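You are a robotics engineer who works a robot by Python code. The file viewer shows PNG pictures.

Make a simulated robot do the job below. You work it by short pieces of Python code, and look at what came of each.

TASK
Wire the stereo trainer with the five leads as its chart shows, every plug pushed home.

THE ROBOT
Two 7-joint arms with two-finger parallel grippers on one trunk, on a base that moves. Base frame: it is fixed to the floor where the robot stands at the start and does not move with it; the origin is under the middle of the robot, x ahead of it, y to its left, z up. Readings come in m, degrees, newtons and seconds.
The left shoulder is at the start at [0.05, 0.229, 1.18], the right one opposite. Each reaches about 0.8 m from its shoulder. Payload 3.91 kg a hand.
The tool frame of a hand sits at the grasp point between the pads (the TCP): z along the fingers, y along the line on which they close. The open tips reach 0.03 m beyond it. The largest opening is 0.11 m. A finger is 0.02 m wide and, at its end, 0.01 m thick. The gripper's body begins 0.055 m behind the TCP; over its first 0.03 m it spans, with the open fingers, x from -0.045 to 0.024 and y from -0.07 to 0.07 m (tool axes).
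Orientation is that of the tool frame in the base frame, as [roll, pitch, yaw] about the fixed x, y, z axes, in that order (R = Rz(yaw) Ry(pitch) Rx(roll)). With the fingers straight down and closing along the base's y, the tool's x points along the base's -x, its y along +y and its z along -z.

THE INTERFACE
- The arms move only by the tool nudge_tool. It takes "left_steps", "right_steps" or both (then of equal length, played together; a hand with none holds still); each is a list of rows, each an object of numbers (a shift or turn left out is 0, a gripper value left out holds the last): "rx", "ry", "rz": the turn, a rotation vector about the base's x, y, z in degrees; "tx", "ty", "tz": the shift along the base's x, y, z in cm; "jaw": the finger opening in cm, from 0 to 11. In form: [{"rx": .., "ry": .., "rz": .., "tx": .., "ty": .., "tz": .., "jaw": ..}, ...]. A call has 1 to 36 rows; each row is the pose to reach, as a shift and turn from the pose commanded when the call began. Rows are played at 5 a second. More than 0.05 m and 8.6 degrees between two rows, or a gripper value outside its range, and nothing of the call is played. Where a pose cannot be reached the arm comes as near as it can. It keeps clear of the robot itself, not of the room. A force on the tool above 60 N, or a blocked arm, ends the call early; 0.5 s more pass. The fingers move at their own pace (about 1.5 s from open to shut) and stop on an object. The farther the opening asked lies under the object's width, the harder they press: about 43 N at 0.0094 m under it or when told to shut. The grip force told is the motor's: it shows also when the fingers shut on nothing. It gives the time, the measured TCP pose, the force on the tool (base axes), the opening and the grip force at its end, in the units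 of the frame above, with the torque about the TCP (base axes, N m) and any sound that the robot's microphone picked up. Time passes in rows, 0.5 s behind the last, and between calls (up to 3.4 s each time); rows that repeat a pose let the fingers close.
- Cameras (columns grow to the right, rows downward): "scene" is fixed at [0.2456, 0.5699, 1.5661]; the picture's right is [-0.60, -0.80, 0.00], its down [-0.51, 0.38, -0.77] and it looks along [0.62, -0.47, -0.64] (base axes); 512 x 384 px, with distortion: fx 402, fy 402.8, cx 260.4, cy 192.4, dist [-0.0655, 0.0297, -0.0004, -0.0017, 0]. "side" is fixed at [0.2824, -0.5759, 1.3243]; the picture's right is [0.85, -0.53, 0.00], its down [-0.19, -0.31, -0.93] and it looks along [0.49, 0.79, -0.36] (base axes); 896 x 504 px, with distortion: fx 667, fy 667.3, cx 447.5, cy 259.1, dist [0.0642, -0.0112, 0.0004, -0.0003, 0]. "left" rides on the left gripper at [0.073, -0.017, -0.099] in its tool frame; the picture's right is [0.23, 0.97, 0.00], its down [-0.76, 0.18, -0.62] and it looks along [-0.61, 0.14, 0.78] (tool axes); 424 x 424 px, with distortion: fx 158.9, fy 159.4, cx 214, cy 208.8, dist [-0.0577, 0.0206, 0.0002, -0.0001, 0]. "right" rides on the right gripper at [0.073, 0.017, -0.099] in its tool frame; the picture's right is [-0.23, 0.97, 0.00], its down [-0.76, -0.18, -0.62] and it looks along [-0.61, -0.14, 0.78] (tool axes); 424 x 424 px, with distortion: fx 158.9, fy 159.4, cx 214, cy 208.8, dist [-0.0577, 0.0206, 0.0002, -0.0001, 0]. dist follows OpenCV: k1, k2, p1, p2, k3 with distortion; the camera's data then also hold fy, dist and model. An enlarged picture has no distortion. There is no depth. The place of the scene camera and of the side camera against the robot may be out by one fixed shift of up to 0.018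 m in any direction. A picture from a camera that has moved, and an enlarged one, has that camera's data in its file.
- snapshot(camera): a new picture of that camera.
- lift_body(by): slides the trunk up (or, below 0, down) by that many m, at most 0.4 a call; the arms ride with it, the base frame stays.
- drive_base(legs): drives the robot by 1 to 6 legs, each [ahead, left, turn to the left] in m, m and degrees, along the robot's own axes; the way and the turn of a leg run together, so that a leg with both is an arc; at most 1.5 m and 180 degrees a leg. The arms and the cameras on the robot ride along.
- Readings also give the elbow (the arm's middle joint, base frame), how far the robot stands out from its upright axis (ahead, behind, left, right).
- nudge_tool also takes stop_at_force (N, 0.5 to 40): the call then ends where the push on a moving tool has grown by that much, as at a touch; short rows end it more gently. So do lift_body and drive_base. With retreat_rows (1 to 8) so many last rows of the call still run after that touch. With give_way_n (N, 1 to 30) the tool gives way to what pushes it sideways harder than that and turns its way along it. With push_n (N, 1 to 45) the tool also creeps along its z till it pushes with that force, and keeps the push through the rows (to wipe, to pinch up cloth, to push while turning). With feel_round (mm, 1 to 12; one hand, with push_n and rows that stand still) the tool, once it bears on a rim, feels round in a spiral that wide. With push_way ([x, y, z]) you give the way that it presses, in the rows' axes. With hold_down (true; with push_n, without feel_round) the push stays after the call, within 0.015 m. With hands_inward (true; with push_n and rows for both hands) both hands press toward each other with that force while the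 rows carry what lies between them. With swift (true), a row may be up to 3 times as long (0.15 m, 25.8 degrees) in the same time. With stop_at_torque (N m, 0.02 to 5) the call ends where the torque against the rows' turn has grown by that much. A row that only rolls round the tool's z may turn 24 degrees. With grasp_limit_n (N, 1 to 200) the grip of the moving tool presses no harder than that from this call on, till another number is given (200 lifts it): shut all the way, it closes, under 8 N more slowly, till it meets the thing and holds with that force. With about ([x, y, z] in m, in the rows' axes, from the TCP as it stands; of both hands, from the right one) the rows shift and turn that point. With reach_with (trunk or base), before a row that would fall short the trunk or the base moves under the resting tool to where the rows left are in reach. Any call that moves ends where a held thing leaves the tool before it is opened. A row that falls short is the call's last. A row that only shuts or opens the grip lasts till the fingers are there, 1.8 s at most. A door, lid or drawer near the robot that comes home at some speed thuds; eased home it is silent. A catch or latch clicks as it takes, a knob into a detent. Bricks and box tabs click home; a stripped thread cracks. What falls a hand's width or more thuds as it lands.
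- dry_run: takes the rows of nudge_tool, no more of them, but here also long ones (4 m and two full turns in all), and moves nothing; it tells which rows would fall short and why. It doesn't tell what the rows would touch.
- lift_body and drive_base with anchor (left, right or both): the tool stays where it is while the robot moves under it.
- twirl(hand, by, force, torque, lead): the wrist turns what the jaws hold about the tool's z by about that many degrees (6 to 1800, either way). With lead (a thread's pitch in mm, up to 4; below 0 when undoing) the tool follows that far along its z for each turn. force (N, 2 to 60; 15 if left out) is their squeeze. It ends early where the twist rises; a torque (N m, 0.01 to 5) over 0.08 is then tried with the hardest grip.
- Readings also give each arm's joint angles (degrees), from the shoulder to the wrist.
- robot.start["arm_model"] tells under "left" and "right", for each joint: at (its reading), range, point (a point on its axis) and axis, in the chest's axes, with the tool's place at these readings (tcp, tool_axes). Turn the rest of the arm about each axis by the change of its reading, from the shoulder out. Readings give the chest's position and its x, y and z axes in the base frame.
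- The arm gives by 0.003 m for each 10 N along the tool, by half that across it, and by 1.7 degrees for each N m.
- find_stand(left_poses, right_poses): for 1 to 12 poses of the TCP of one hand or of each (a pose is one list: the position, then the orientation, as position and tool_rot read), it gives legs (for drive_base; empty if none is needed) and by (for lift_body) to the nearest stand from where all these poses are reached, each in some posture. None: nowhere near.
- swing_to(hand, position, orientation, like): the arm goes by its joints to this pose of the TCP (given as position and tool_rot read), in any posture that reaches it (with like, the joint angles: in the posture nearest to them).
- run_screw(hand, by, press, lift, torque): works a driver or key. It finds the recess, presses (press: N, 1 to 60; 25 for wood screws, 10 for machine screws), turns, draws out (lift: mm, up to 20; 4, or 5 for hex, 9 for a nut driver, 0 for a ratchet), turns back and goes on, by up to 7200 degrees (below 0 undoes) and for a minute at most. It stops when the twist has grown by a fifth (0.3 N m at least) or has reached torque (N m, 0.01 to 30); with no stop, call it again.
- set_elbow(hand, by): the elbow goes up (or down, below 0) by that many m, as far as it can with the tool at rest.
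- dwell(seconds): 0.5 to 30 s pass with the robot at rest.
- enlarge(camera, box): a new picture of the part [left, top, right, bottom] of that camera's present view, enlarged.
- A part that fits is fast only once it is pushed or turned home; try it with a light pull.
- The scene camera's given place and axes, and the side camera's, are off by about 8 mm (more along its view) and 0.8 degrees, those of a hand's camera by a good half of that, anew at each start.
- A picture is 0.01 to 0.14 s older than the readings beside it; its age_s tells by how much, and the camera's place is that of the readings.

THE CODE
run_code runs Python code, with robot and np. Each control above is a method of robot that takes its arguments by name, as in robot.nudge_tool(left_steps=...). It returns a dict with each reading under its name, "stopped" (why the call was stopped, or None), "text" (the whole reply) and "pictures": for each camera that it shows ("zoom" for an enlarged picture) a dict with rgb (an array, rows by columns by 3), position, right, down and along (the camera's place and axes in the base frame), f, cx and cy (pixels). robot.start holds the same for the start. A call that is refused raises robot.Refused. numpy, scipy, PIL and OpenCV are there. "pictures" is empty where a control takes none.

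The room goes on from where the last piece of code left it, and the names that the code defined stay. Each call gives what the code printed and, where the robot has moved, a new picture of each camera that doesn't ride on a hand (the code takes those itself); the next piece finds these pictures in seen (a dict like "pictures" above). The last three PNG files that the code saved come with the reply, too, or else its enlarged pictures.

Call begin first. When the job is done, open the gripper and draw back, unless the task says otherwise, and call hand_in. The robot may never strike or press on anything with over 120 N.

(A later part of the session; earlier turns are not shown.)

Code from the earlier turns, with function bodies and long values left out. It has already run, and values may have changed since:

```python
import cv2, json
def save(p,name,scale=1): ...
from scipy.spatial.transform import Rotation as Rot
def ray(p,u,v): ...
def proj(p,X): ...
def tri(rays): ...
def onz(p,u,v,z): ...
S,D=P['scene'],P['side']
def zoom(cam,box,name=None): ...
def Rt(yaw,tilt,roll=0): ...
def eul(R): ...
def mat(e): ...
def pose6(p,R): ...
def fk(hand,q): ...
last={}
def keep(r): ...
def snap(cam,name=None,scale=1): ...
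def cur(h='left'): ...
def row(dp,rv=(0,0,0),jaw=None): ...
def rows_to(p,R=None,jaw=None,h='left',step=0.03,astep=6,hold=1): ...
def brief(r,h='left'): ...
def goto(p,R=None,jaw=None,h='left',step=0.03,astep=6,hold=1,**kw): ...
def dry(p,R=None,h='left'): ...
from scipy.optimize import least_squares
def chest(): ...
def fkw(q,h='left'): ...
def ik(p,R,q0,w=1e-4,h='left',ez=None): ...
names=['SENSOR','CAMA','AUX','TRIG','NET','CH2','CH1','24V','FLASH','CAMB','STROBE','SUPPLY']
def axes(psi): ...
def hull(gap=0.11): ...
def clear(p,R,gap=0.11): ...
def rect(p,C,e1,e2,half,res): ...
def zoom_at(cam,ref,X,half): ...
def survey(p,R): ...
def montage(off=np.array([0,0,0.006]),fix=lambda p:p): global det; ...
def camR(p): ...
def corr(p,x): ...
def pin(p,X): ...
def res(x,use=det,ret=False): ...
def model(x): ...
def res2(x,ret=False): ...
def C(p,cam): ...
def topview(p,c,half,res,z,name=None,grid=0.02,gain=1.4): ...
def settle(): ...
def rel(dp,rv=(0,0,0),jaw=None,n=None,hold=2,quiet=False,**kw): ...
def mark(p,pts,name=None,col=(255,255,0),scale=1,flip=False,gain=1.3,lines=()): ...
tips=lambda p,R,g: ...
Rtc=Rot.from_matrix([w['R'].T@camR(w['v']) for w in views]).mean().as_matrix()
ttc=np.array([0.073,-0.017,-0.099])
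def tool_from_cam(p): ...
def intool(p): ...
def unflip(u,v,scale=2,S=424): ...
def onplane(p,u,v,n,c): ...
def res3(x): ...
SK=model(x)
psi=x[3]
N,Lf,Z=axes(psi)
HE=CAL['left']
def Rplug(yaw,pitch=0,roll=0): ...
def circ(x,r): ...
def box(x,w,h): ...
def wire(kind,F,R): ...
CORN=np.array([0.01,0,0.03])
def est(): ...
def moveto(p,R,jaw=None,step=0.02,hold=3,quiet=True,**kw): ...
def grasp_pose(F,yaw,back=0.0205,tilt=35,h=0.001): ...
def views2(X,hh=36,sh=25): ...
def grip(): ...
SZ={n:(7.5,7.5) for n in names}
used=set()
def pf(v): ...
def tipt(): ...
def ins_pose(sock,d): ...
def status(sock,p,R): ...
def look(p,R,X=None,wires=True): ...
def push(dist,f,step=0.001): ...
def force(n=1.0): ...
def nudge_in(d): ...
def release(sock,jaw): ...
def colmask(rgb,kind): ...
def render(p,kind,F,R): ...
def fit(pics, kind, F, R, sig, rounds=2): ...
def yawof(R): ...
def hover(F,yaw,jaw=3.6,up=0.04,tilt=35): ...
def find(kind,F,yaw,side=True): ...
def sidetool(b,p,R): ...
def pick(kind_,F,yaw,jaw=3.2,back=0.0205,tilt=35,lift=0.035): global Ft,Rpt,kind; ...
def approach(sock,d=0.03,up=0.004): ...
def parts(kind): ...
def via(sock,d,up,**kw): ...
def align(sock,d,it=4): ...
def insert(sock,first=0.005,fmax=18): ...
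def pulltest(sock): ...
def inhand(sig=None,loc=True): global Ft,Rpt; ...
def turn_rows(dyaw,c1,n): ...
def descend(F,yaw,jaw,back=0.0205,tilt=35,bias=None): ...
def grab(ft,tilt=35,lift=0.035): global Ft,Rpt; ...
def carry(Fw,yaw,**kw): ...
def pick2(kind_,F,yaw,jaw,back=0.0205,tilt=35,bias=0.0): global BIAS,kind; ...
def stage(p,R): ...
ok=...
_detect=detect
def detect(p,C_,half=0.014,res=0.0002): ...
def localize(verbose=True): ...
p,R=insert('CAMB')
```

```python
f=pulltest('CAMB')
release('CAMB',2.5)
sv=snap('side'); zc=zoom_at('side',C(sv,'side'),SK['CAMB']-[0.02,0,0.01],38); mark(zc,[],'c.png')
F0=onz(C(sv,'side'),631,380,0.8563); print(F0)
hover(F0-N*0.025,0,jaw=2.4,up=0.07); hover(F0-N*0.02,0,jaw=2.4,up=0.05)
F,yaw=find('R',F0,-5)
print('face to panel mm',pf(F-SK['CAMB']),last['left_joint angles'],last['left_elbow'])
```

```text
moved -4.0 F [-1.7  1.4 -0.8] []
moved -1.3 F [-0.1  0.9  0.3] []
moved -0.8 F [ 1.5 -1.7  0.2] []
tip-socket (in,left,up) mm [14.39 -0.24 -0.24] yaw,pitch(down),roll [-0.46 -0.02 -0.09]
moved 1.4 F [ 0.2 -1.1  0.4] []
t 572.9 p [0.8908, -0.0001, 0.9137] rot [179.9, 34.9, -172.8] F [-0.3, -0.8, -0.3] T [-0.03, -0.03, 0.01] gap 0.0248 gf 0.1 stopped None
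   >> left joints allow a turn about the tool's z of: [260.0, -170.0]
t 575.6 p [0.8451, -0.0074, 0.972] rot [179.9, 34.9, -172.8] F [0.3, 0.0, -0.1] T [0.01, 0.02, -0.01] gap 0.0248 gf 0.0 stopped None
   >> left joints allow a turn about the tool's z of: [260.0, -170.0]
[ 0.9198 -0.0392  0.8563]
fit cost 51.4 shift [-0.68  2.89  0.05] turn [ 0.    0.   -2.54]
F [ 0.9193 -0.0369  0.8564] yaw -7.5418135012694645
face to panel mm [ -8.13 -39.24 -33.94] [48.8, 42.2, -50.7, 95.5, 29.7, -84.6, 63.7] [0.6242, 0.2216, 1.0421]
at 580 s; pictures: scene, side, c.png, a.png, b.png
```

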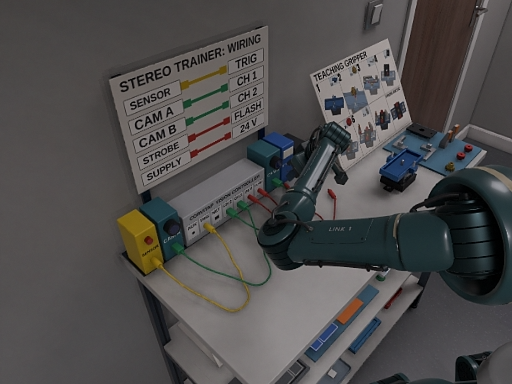

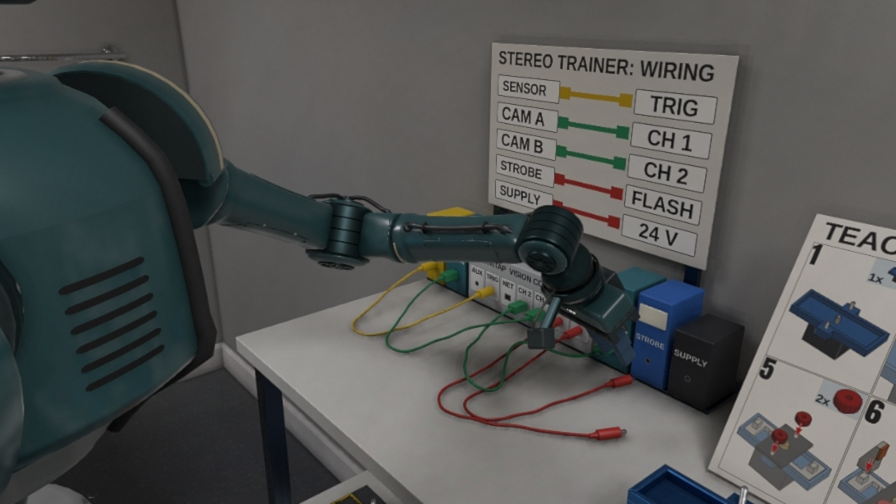

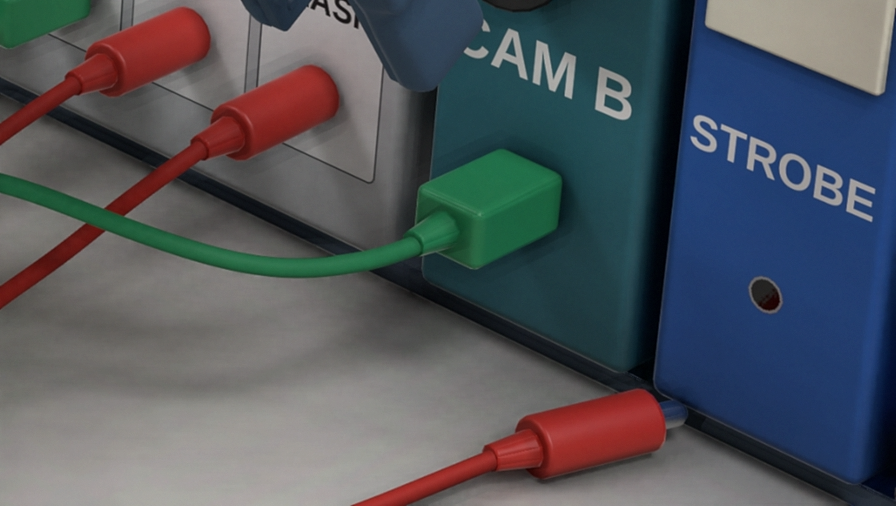

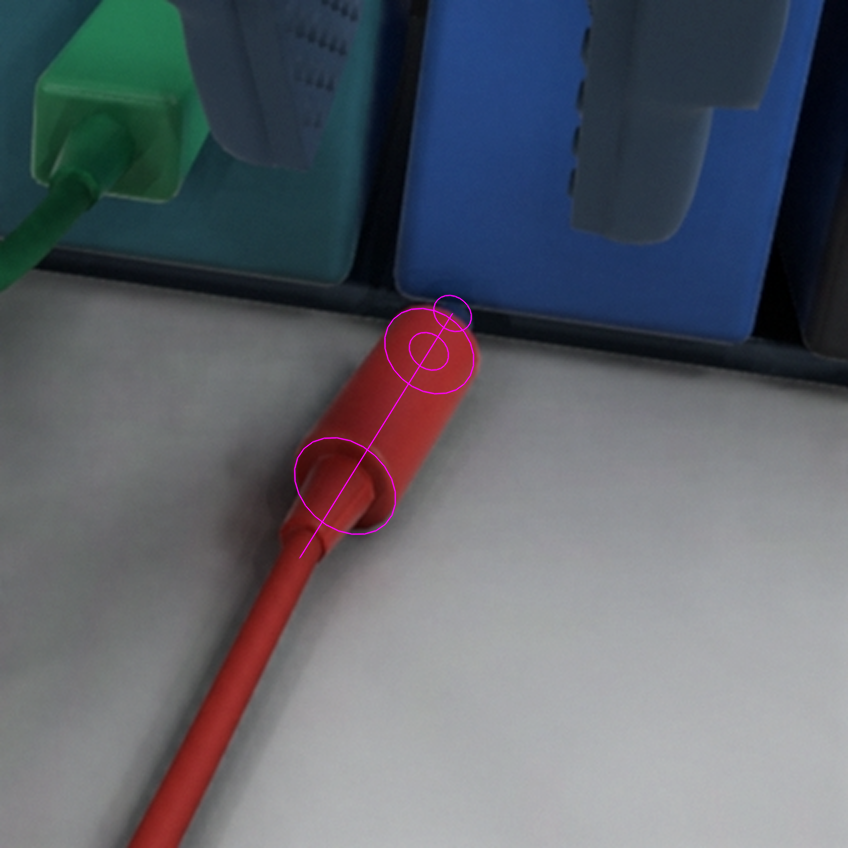

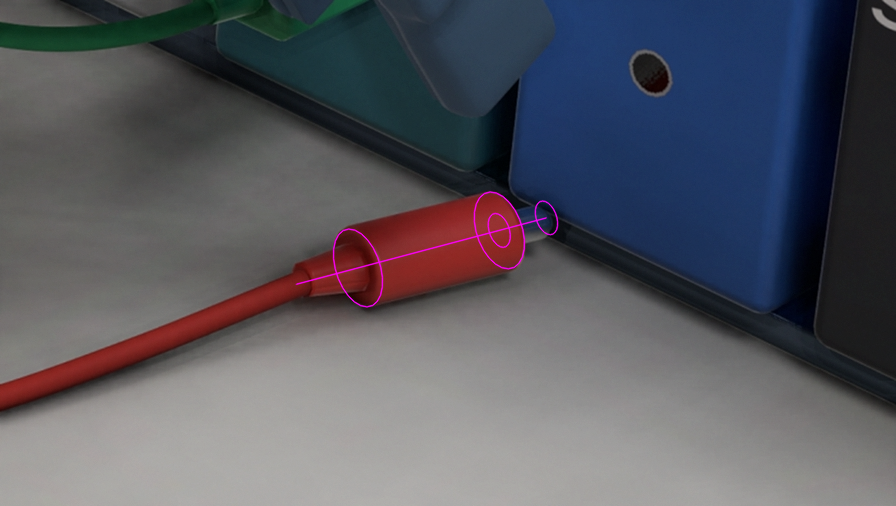

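```python
kind='R'; yh=6
c=F-Rplug(yaw)@[0.021,0,0]
Fv=c+Rplug(yh)@[0.021,0,0]-Lf*0.0012
pg,R=grasp_pose(Fv,yh,back=0.024)
moveto(pg+[0,0,0.045],R,jaw=2.3,step=0.01,stop_at_force=5)
p,R=localize(); d=pg-p; d[2]=-0.028
r=rel(d,n=10,quiet=True,stop_at_force=3); print(r['stopped'])
p,R=localize(); print('err',pf(p-pg))
a,b=views2(F-N*0.015+Z*0.01,45,32)
mark(C(a,'left'),[],'a.png',scale=2,flip=True); mark(C(b,'side'),[],'b.png');
```

```text
loc ['SUPPLY', 'NET'] shift mm [ 1.12 -0.09  0.03] res 0.06
None
loc ['SUPPLY'] shift mm [-0.04 -0.13 -0.03] res 0.0
err [-0.11 -0.95 15.86]
at 585 s; pictures: scene, side, a.png, b.png
```

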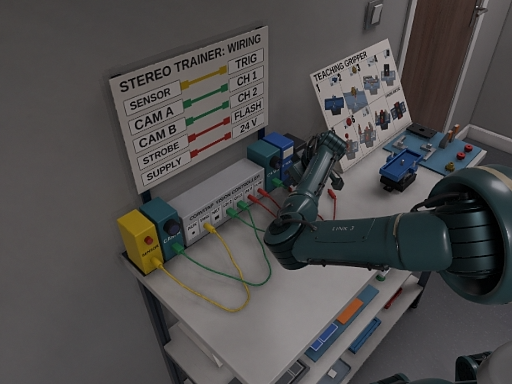

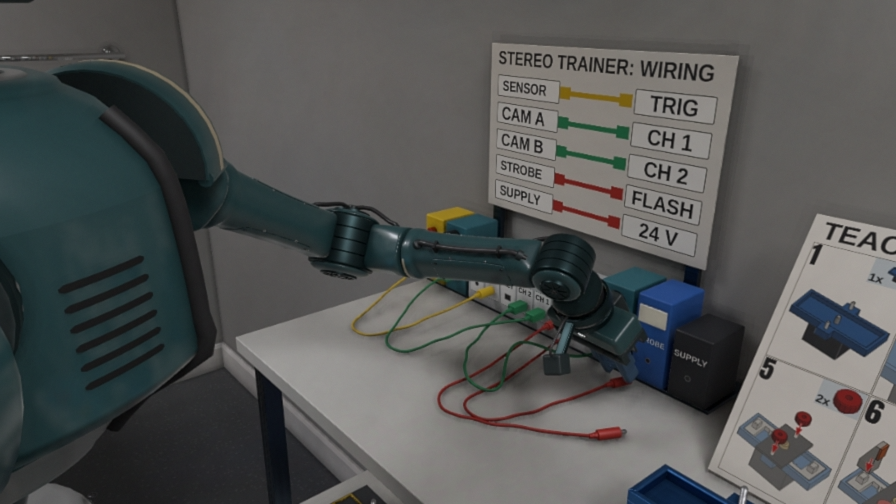

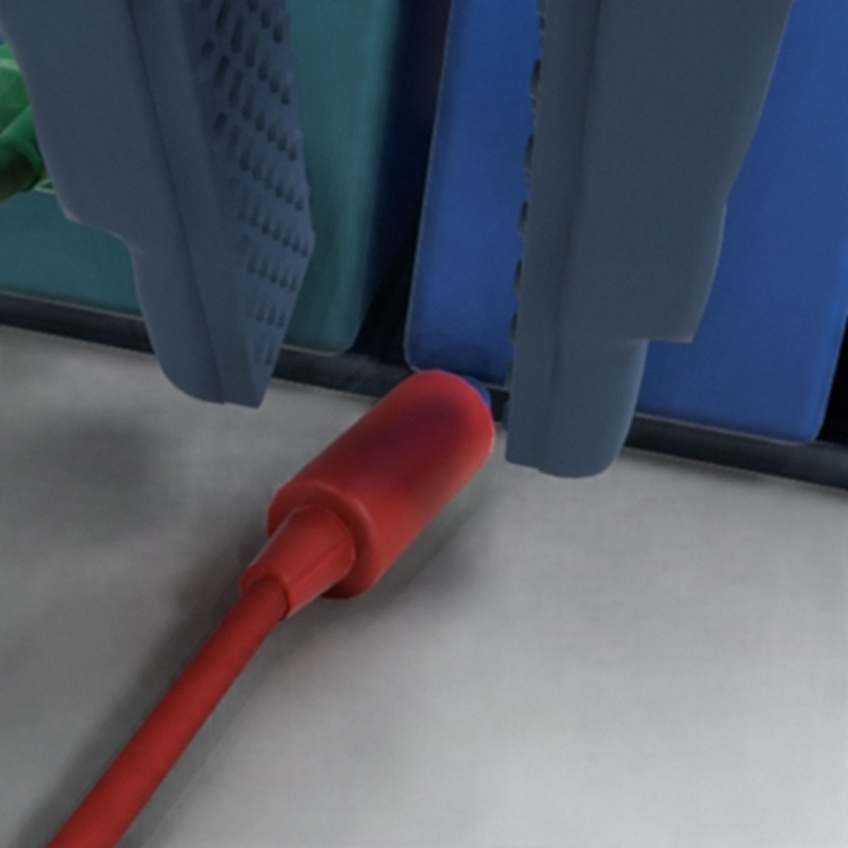

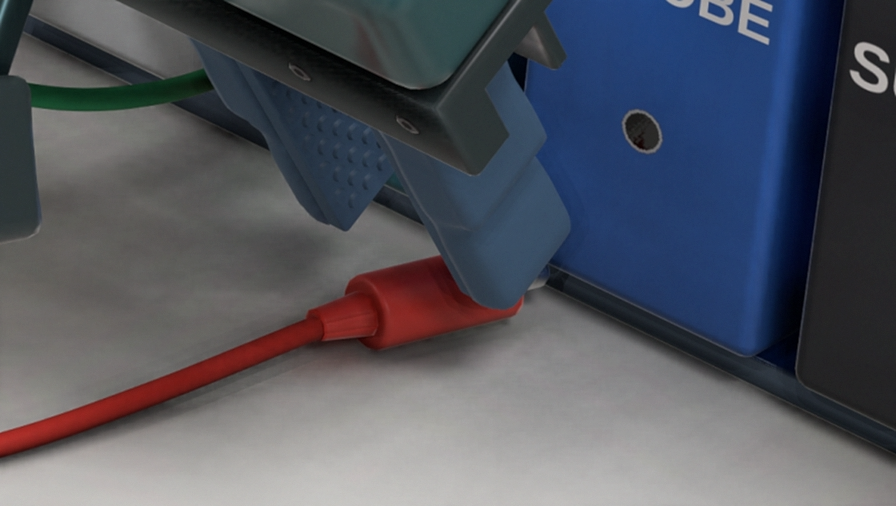

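```python
r=keep(robot.nudge_tool(left_steps=[row([0,0,-0.0012*(i+1)]) for i in range(19)],stop_at_force=2.5)); brief(r)
p,R=localize(); print('corner',p+R@CORN,'err',pf(p-pg))
a,b=views2(F-N*0.015+Z*0.01,45,32)
mark(C(a,'left'),[],'a.png',scale=2,flip=True); mark(C(b,'side'),[],'b.png');
```

```text
t 589.0 p [0.8843, -0.0365, 0.8797] rot [180.0, 35.2, -174.3] F [0.4, 0.1, 0.4] T [-0.01, 0.02, 0.0] gap 0.0226 gf 0.4 stopped stopped in row 17 (left hand): the force on the tool changed by as much as was asked; the commanded pose now lies on the row's line, as far along as the tool got
   >> left joints allow a turn about the tool's z of: [280.0, -160.0]
   >> stopped in row 17 (left hand): the force on the tool changed by as much as was asked; the commanded pose now lies on the row's line, as far along as the tool got
loc ['SUPPLY'] shift mm [ 0.05 -0.33  0.73] res 0.02
corner [ 0.894  -0.0361  0.8509] err [-1.76 -0.13 -0.13]
at 590 s; pictures: scene, side, a.png, b.png
```

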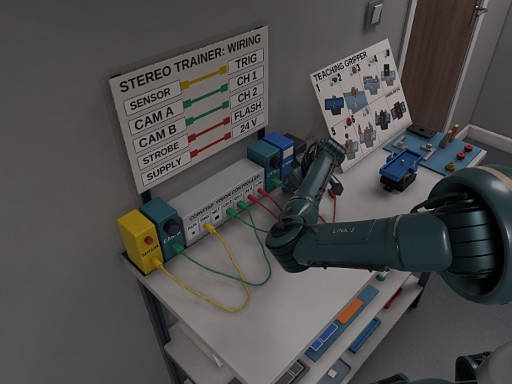

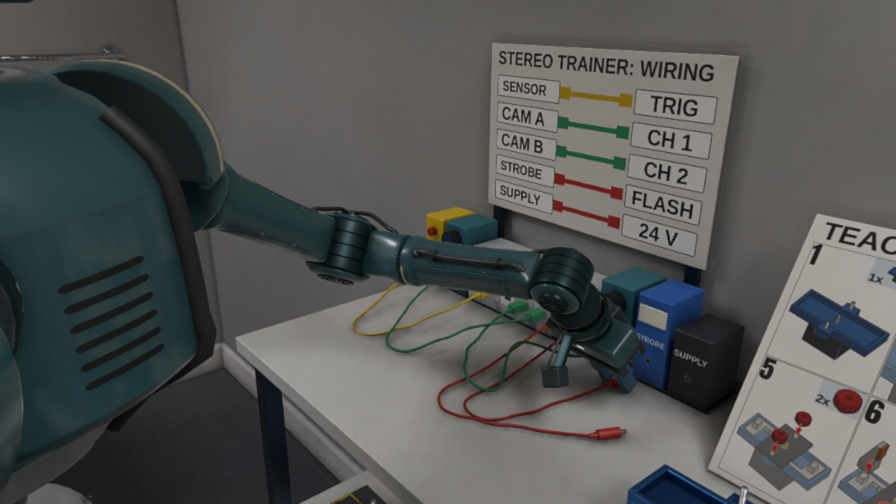

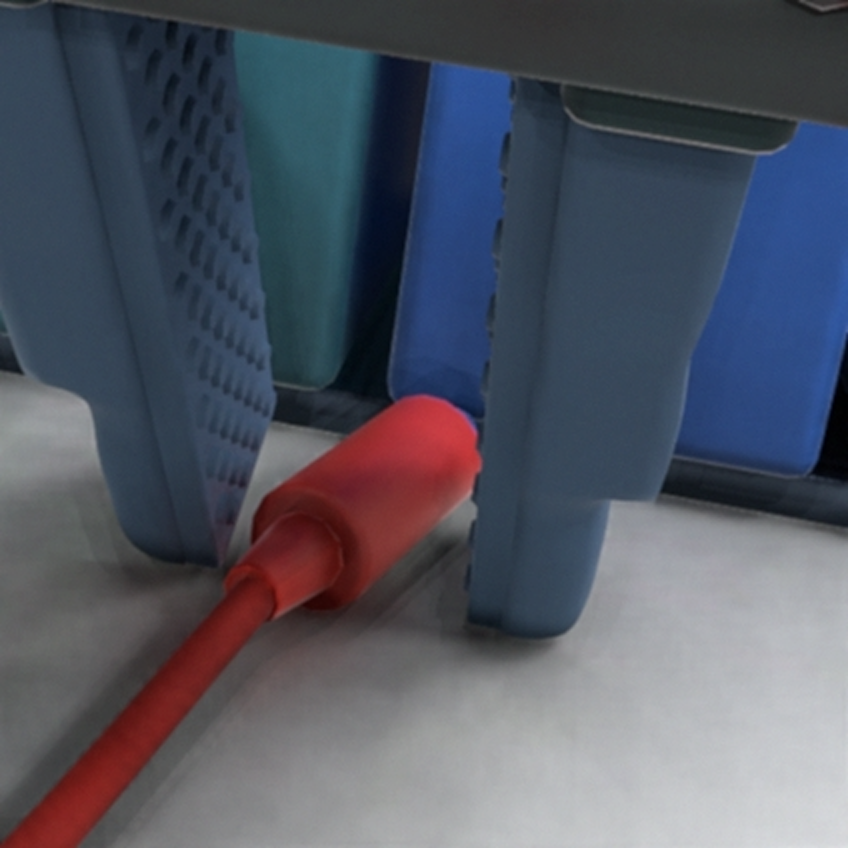

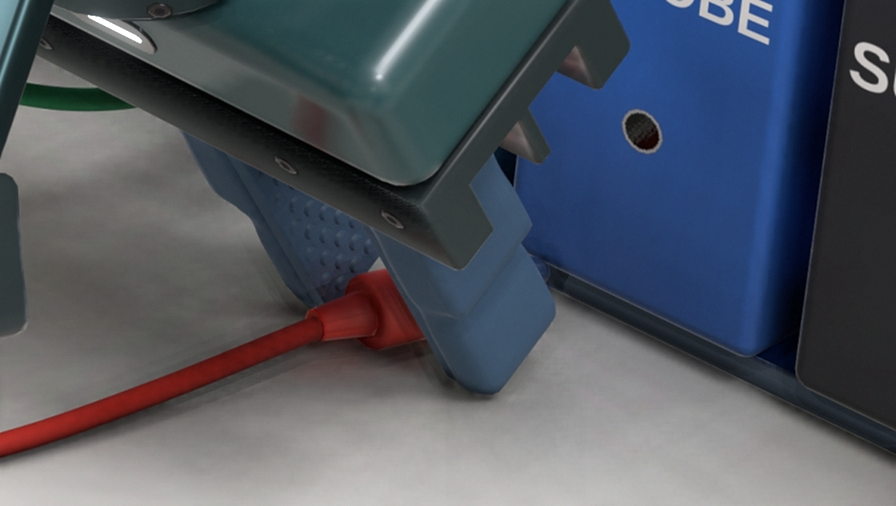

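```python
rel(N*0.0015+Z*0.0004,n=1,quiet=True)
p,R,_=est(); ft=R.T@(Fv-p)
grip(); print(force()); Ft=ft.copy(); Ft[1]=0; Rpt=Rt(0,35).T.copy()
r=rel(-N*0.03+Z*0.006-Lf*0.008,n=8,quiet=True,stop_at_force=5); print(r['stopped'])
carry([0.875,-0.06,0.885],-12)
inhand([.0015,.0002,.001,0,0,0])
```

```text
t 592.3 p [0.8849, -0.0358, 0.8818] rot [-180.0, 35.2, -173.7] F [-1.5, 0.2, 0.2] T [0.01, 0.03, 0.01] gap 0.0115 gf 43.1 stopped None
   >> left joints allow a turn about the tool's z of: [280.0, -160.0]
[-0.7666  0.3038 -0.4   ]
None
loc ['STROBE', 'SUPPLY'] shift mm [ 0.78 -0.17  0.59] res 0.09
fit cost 128.6 shift [-1.57 -0.12 -0.31] turn [0. 0. 0.]
Ft [-0.0112 -0.0001  0.0393] tilt 35.0 finger front behind face mm 6.3
at 598 s; pictures: scene, side, a.png, b.png
```

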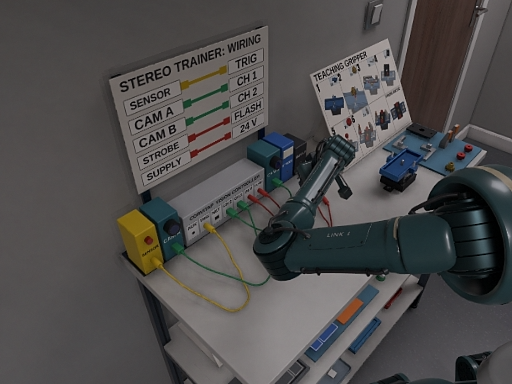

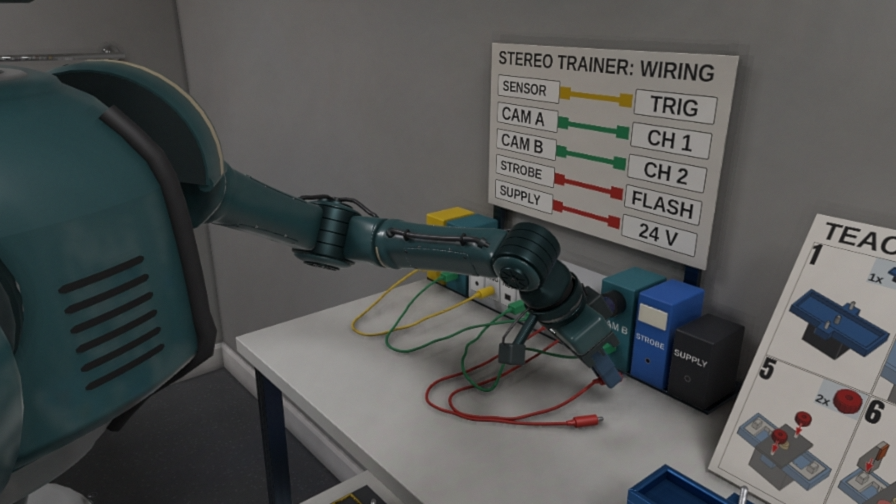

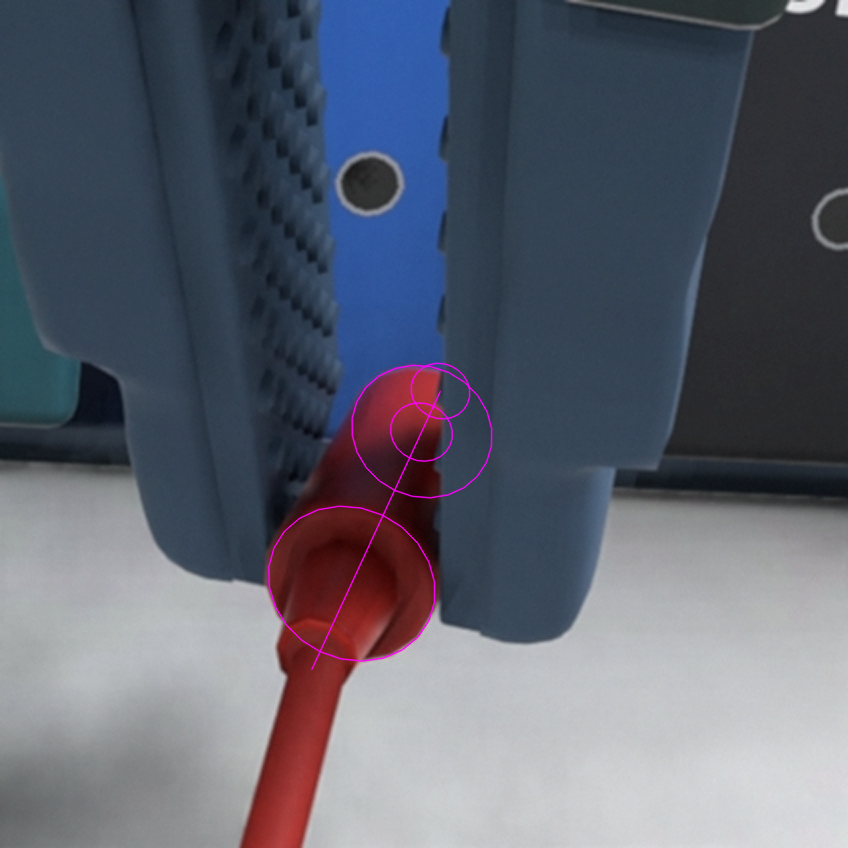

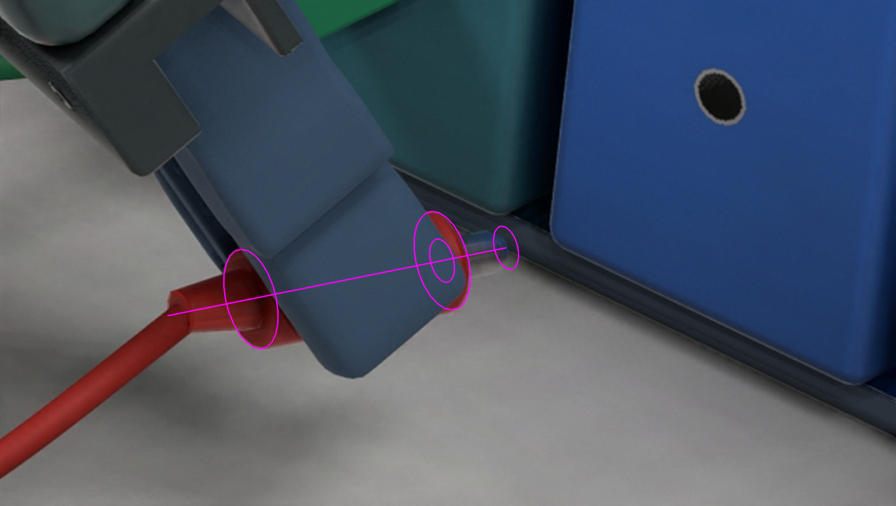

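```python
via('STROBE',0.025,0.003)
via('STROBE',0.010,0.001)
p,R=align('STROBE',0.004,it=1)
a,b=look(p,R)
```

```text
loc ['SUPPLY'] shift mm [0.05 0.1  0.1 ] res 0.0
tip-socket (in,left,up) mm [-8.24 -1.06  2.74] yaw,pitch(down),roll [ 0.02  0.03 -0.11]
loc ['SUPPLY'] shift mm [0.11 0.43 0.16] res 0.01
tip-socket (in,left,up) mm [-4.64  0.54  0.41] yaw,pitch(down),roll [ 0.03 -0.05 -0.14]
at 605 s; pictures: scene, side, a.png, b.png
```

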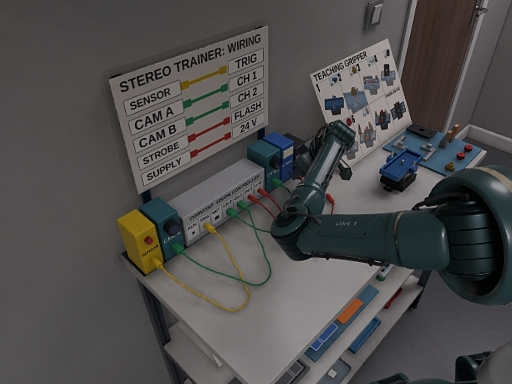

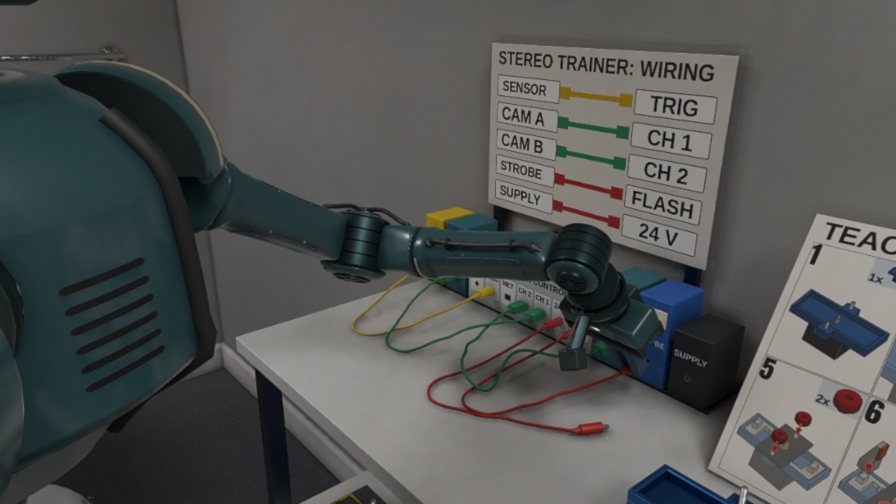

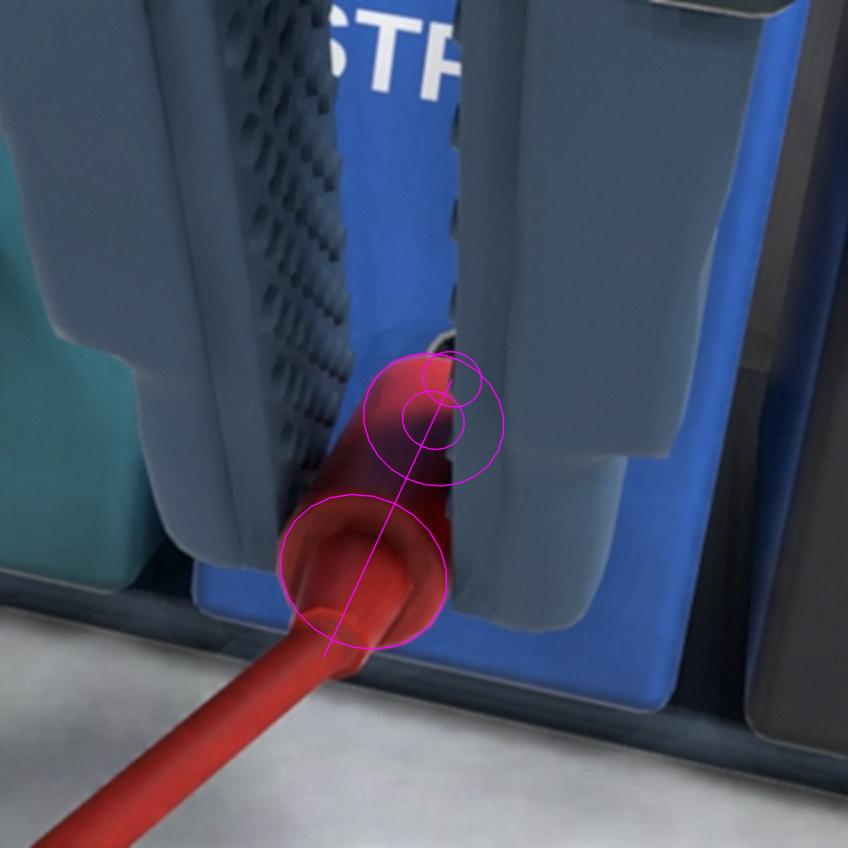

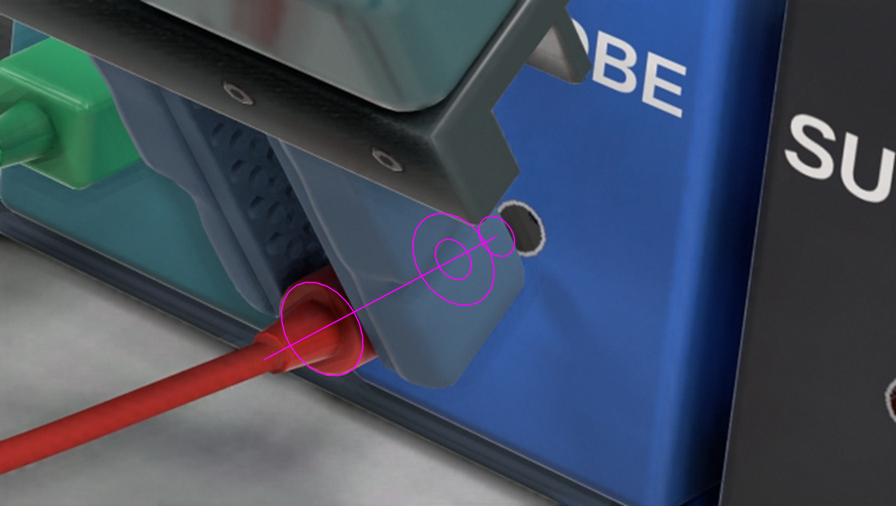

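```python
p,R=insert('STROBE',first=0.005)
a,b=look(p,R)
```

```text
entry None [] F [-2.9342  0.6932  1.3   ]
tip-socket (in,left,up) mm [ 2.64  0.05 -0.42] yaw,pitch(down),roll [ 0.05  0.09 -0.18]
push 0.01086 18 | None | F [-8.9277  0.3812  2.    ] [-9.4633  1.6631  0.7   ] T [-0.03, 0.19, 0.05] ['heard: snap'] []
tip-socket (in,left,up) mm [ 9.55  0.09 -0.23] yaw,pitch(down),roll [-0.09  0.64  0.29]
at 613 s; pictures: scene, side, a.png, b.png
```

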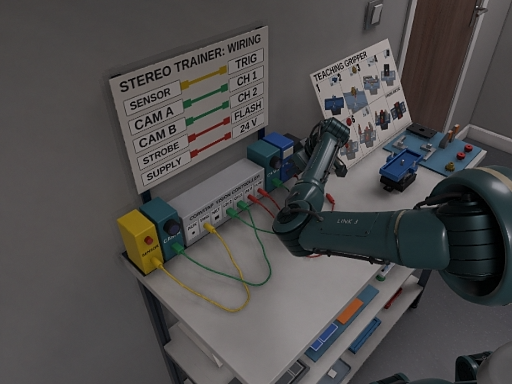

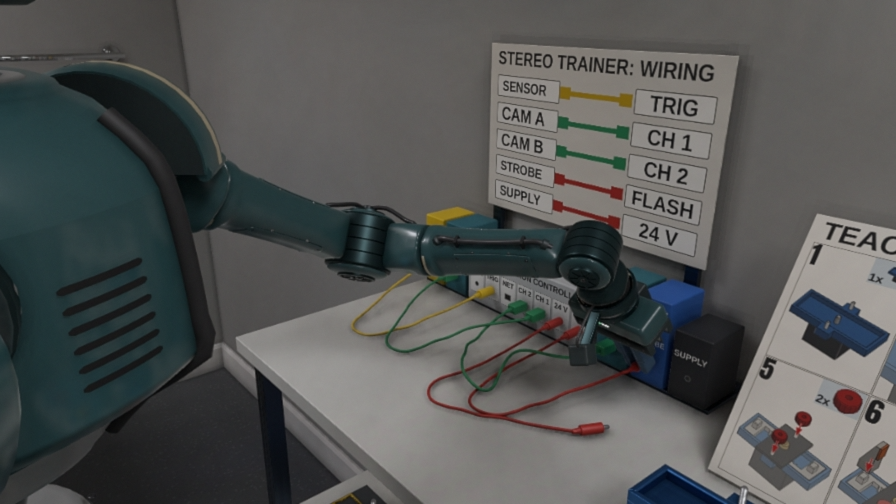

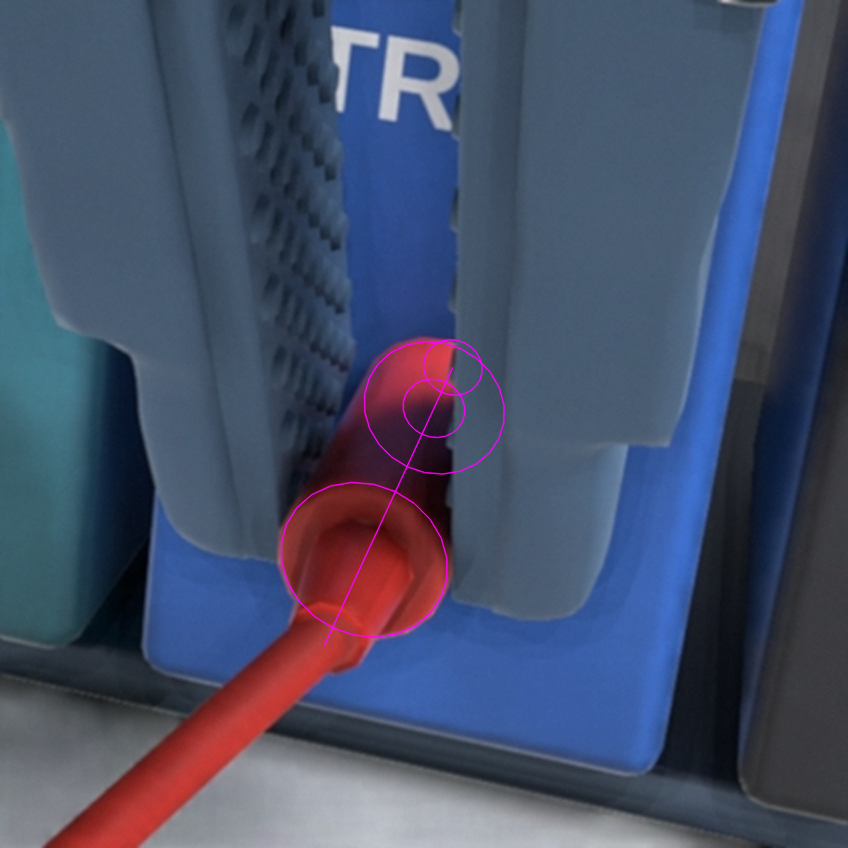

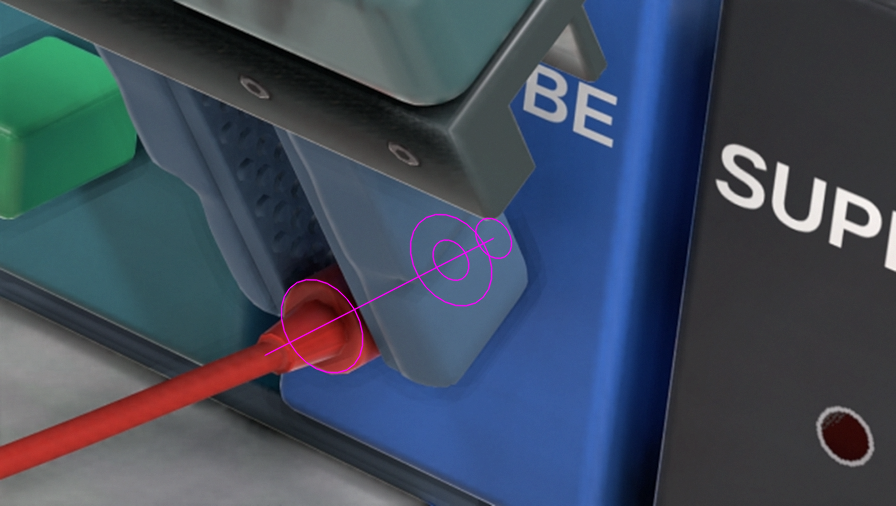

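```python
f=pulltest('STROBE')
release('STROBE',2.2)
sv=snap('side'); zc=zoom_at('side',C(sv,'side'),SK['STROBE']-[0.02,0,0.01],38); mark(zc,[],'c.png')
Sc,Dc=C(S,'scene'),C(D,'side')
for n,a,b in [('board top left',(309,75),(817,214)),('board bottom left',(343,173),(708,468)),('blue corner',(379,172),(628,490)),('blue corner2',(396,157),(665,465))]:
    X,e=tri([ray(Sc,*a),ray(Dc,*b)]); print(n,X,'rel SUPPLY',pf(X-SK['SUPPLY']),round(e[0],4))
F0=onz(C(sv,'side'),603,427,0.8563); print(F0)
hover(F0,-20,jaw=2.8,up=0.07); hover(F0,-20,jaw=2.8)
F,yaw=find('R',F0,-20); print(last['left_joint angles'],last['left_elbow'])
```

```text
moved -3.7 F [-4.   0.2  0. ] []
moved -2.0 F [-2.3  0.8  0.1] []
moved -1.4 F [ 3.1  0.2 -0.6] []
tip-socket (in,left,up) mm [ 9.67  0.04 -0.27] yaw,pitch(down),roll [-0.02  0.02  0.26]
moved 1.7 F [2.  2.4 1.7] []
t 623.5 p [0.8977, -0.0579, 0.914] rot [-179.9, 34.7, -172.2] F [-0.1, 0.1, -0.6] T [0.04, 0.0, -0.02] gap 0.0224 gf 0.1 stopped None
   >> left joints allow a turn about the tool's z of: [270.0, -160.0]
t 626.2 p [0.8524, -0.0633, 0.9712] rot [-179.9, 34.7, -172.2] F [0.0, -0.1, 0.0] T [0.02, -0.01, 0.0] gap 0.0224 gf 0.1 stopped None
   >> left joints allow a turn about the tool's z of: [270.0, -160.0]
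board top left [ 1.005  -0.1908  1.1152] rel SUPPLY [ 56.57 -87.03 224.93] 0.0002
board bottom left [ 0.8554 -0.2111  0.8552] rel SUPPLY [-94.45 -87.41 -35.11] 0.0005
blue corner [ 0.7316 -0.2235  0.9043] rel SUPPLY [-218.74  -83.3    14.04] 0.0176
blue corner2 [ 0.7216 -0.2618  0.9537] rel SUPPLY [-233.76 -119.97   63.41] 0.0075
[ 0.8109 -0.0982  0.8563]
fit cost 121.2 shift [-2.14 -1.9   0.89] turn [ 0.   0.  -0.8]
F [ 0.8082 -0.0994  0.8572] yaw -20.8045198278183
[44.5, 44.6, -54.9, 111.8, 31.0, -82.1, 58.8] [0.6094, 0.2413, 1.0303]
at 631 s; pictures: scene, side, c.png, a.png, b.png
```

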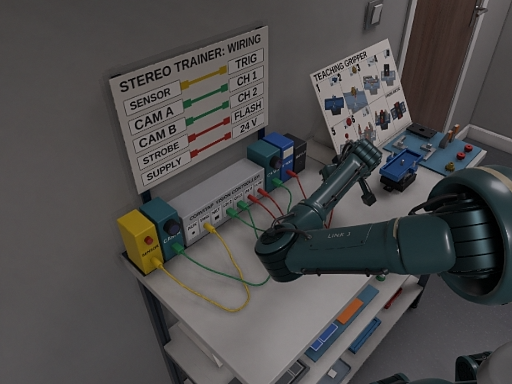

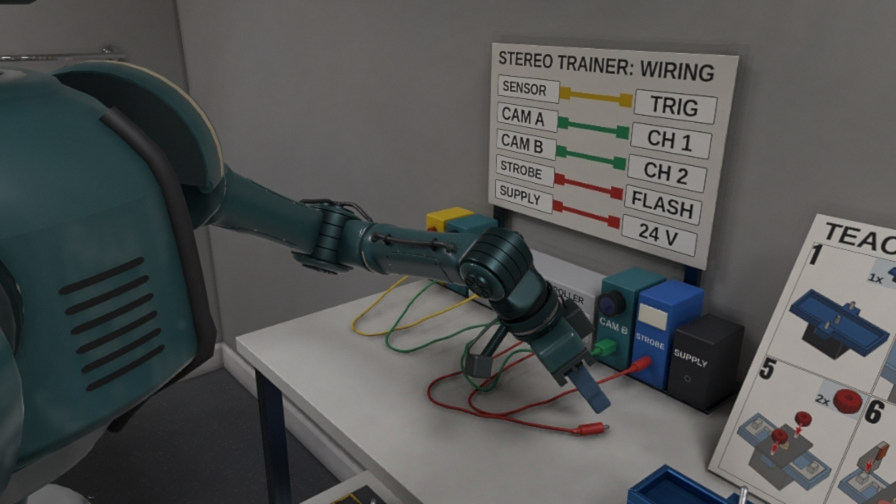

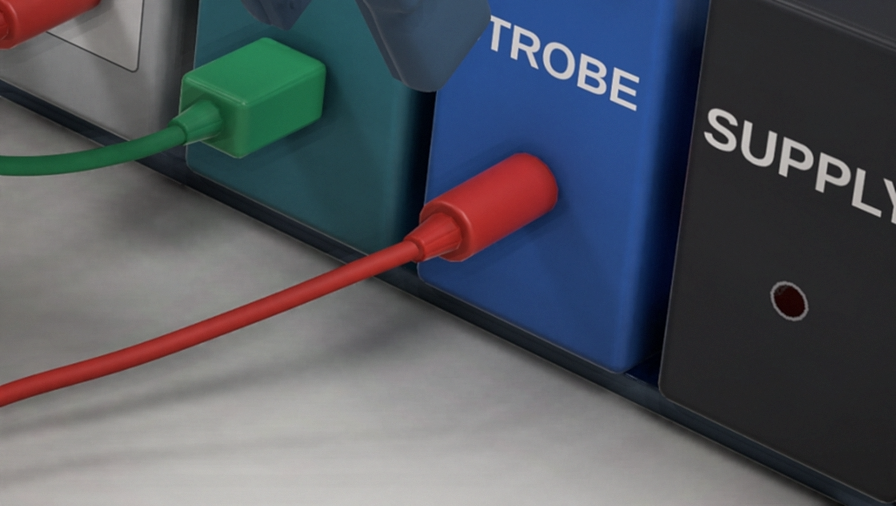

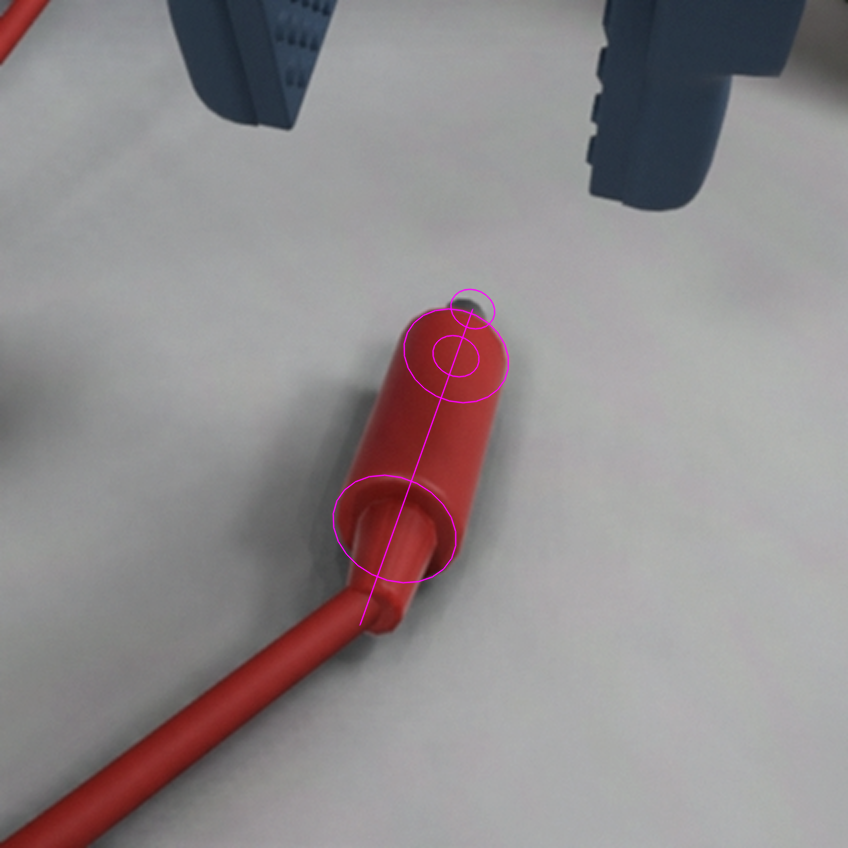

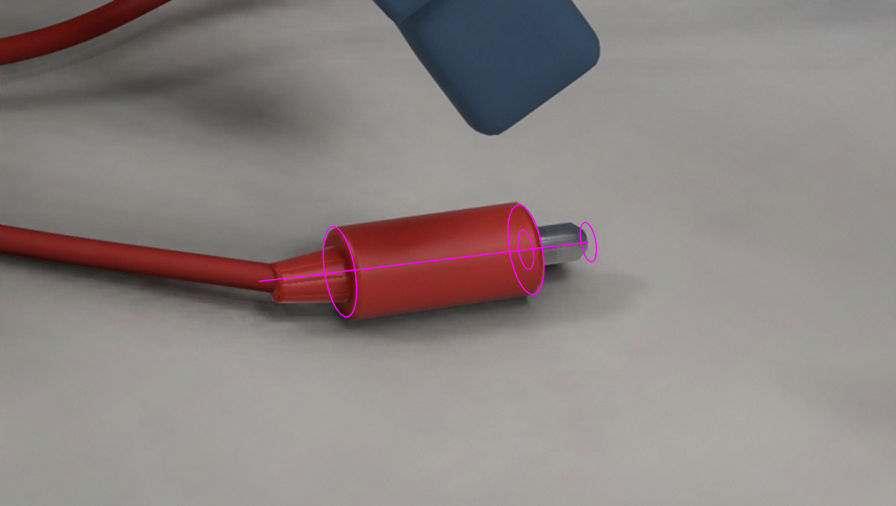

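```python
F=F+np.array([0.0005,0.0003,0]); F[2]=0.8563
ft,rt=pick2('R',F,-17,2.7,back=0.021)
if abs(ft[1])>0.0012: rel(cur()[1]@[0,ft[1]*0.6,0],n=1,quiet=True)
grab(ft,lift=0.03)
inhand([.001,.0002,.001,0,0,0])
```

```text
fit cost 57.0 shift [-0.63  1.37 -0.49] turn [ 0.    0.   -2.78]
correction mm [-1.02  1.72  0.  ]
fit cost 54.5 shift [ 0.07  0.93 -0.29] turn [ 0.   0.  -2.8]
correction mm [ 0.01 -0.    0.  ]
stopped in row 16 (l [0.7798, -0.0893, 0.8801] [0.7, 0.3, -0.2]
corner [ 0.7882 -0.0915  0.8508] want [ 0.7883 -0.093   0.8509]
fit cost 58.1 shift [ 0.35  1.98 -0.24] turn [ 0.    0.   -2.76]
axis above corner mm 5.3 face ahead of corner 22.1 y -0.0
t 640.6 p [0.7799, -0.0904, 0.8801] rot [-179.7, 34.6, 163.2] F [-0.2, -0.1, 0.5] T [-0.02, 0.01, -0.01] gap 0.0113 gf 43.0 stopped None
   >> left joints allow a turn about the tool's z of: [280.0, -160.0]
loc ['SUPPLY'] shift mm [ 0.11 -0.06  0.5 ] res 0.02
fit cost 106.4 shift [-0.68  0.02  0.64] turn [0. 0. 0.]
Ft [-0.011   0.      0.0373] tilt 35.0 finger front behind face mm 5.0
at 643 s; pictures: scene, side, a.png, b.png
```

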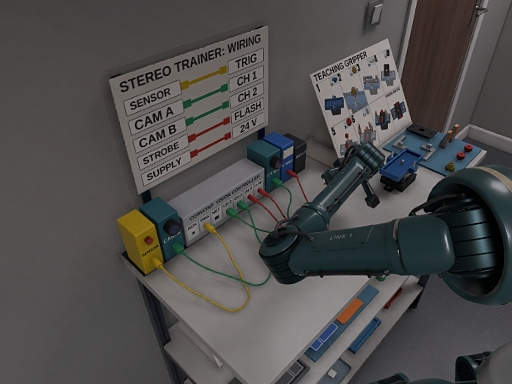

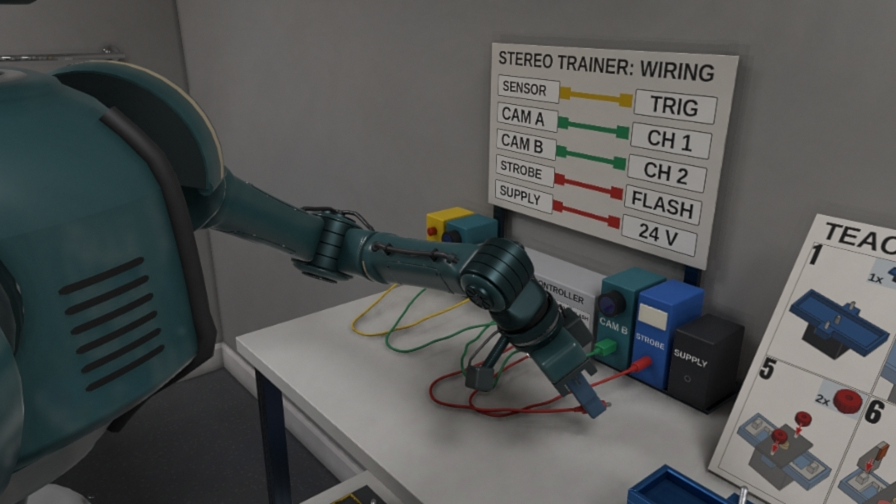

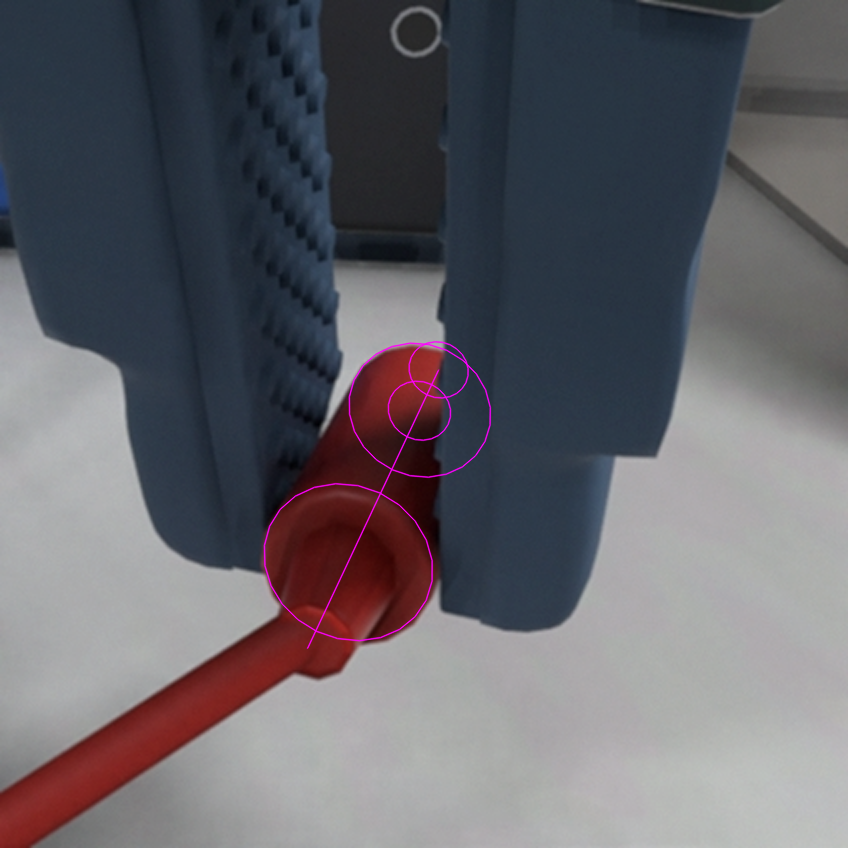

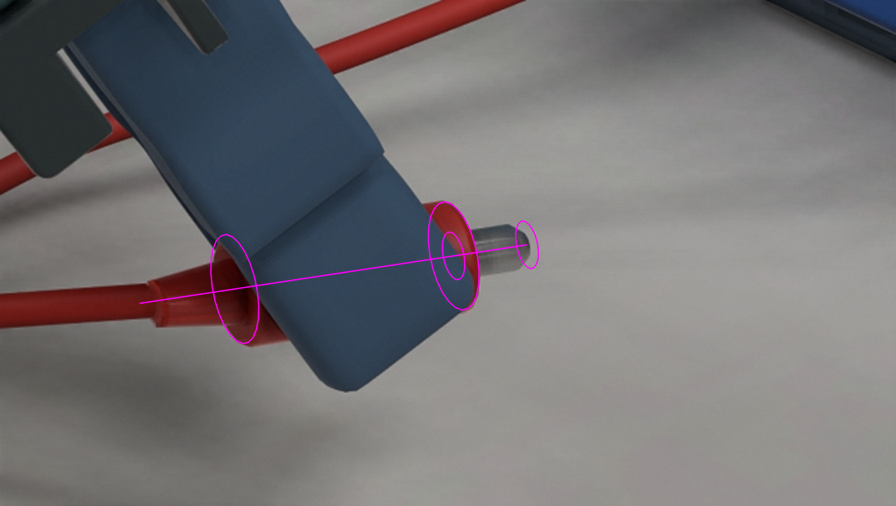

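```python
Ft=Ft-Rpt[:,2]*0.0003
via('SUPPLY',0.035,0.002)
via('SUPPLY',0.012,0.0)
p,R=align('SUPPLY',0.005,it=1)
a,b=views2(p+R@Ft,20,25)
ring=SK['SUPPLY']+circ(0,0.0036)@Rplug(psi).T
mark(intool(a),[],'a.png',scale=2,flip=True,lines=[(ring-p)@R]); mark(C(b,'side'),[],'b.png',lines=wire(kind,p+R@Ft,R@Rpt)); print(force())
```

```text
loc [] shift mm [0. 0. 0.] res None
tip-socket (in,left,up) mm [-13.61   1.49   0.76] yaw,pitch(down),roll [ 0.04 -0.01  0.18]
loc [] shift mm [0. 0. 0.] res None
tip-socket (in,left,up) mm [-4.65 -0.51  0.15] yaw,pitch(down),roll [ 0.09 -0.28 -0.06]
[0.2774 0.5684 0.4   ]
at 653 s; pictures: scene, side, a.png, b.png
```

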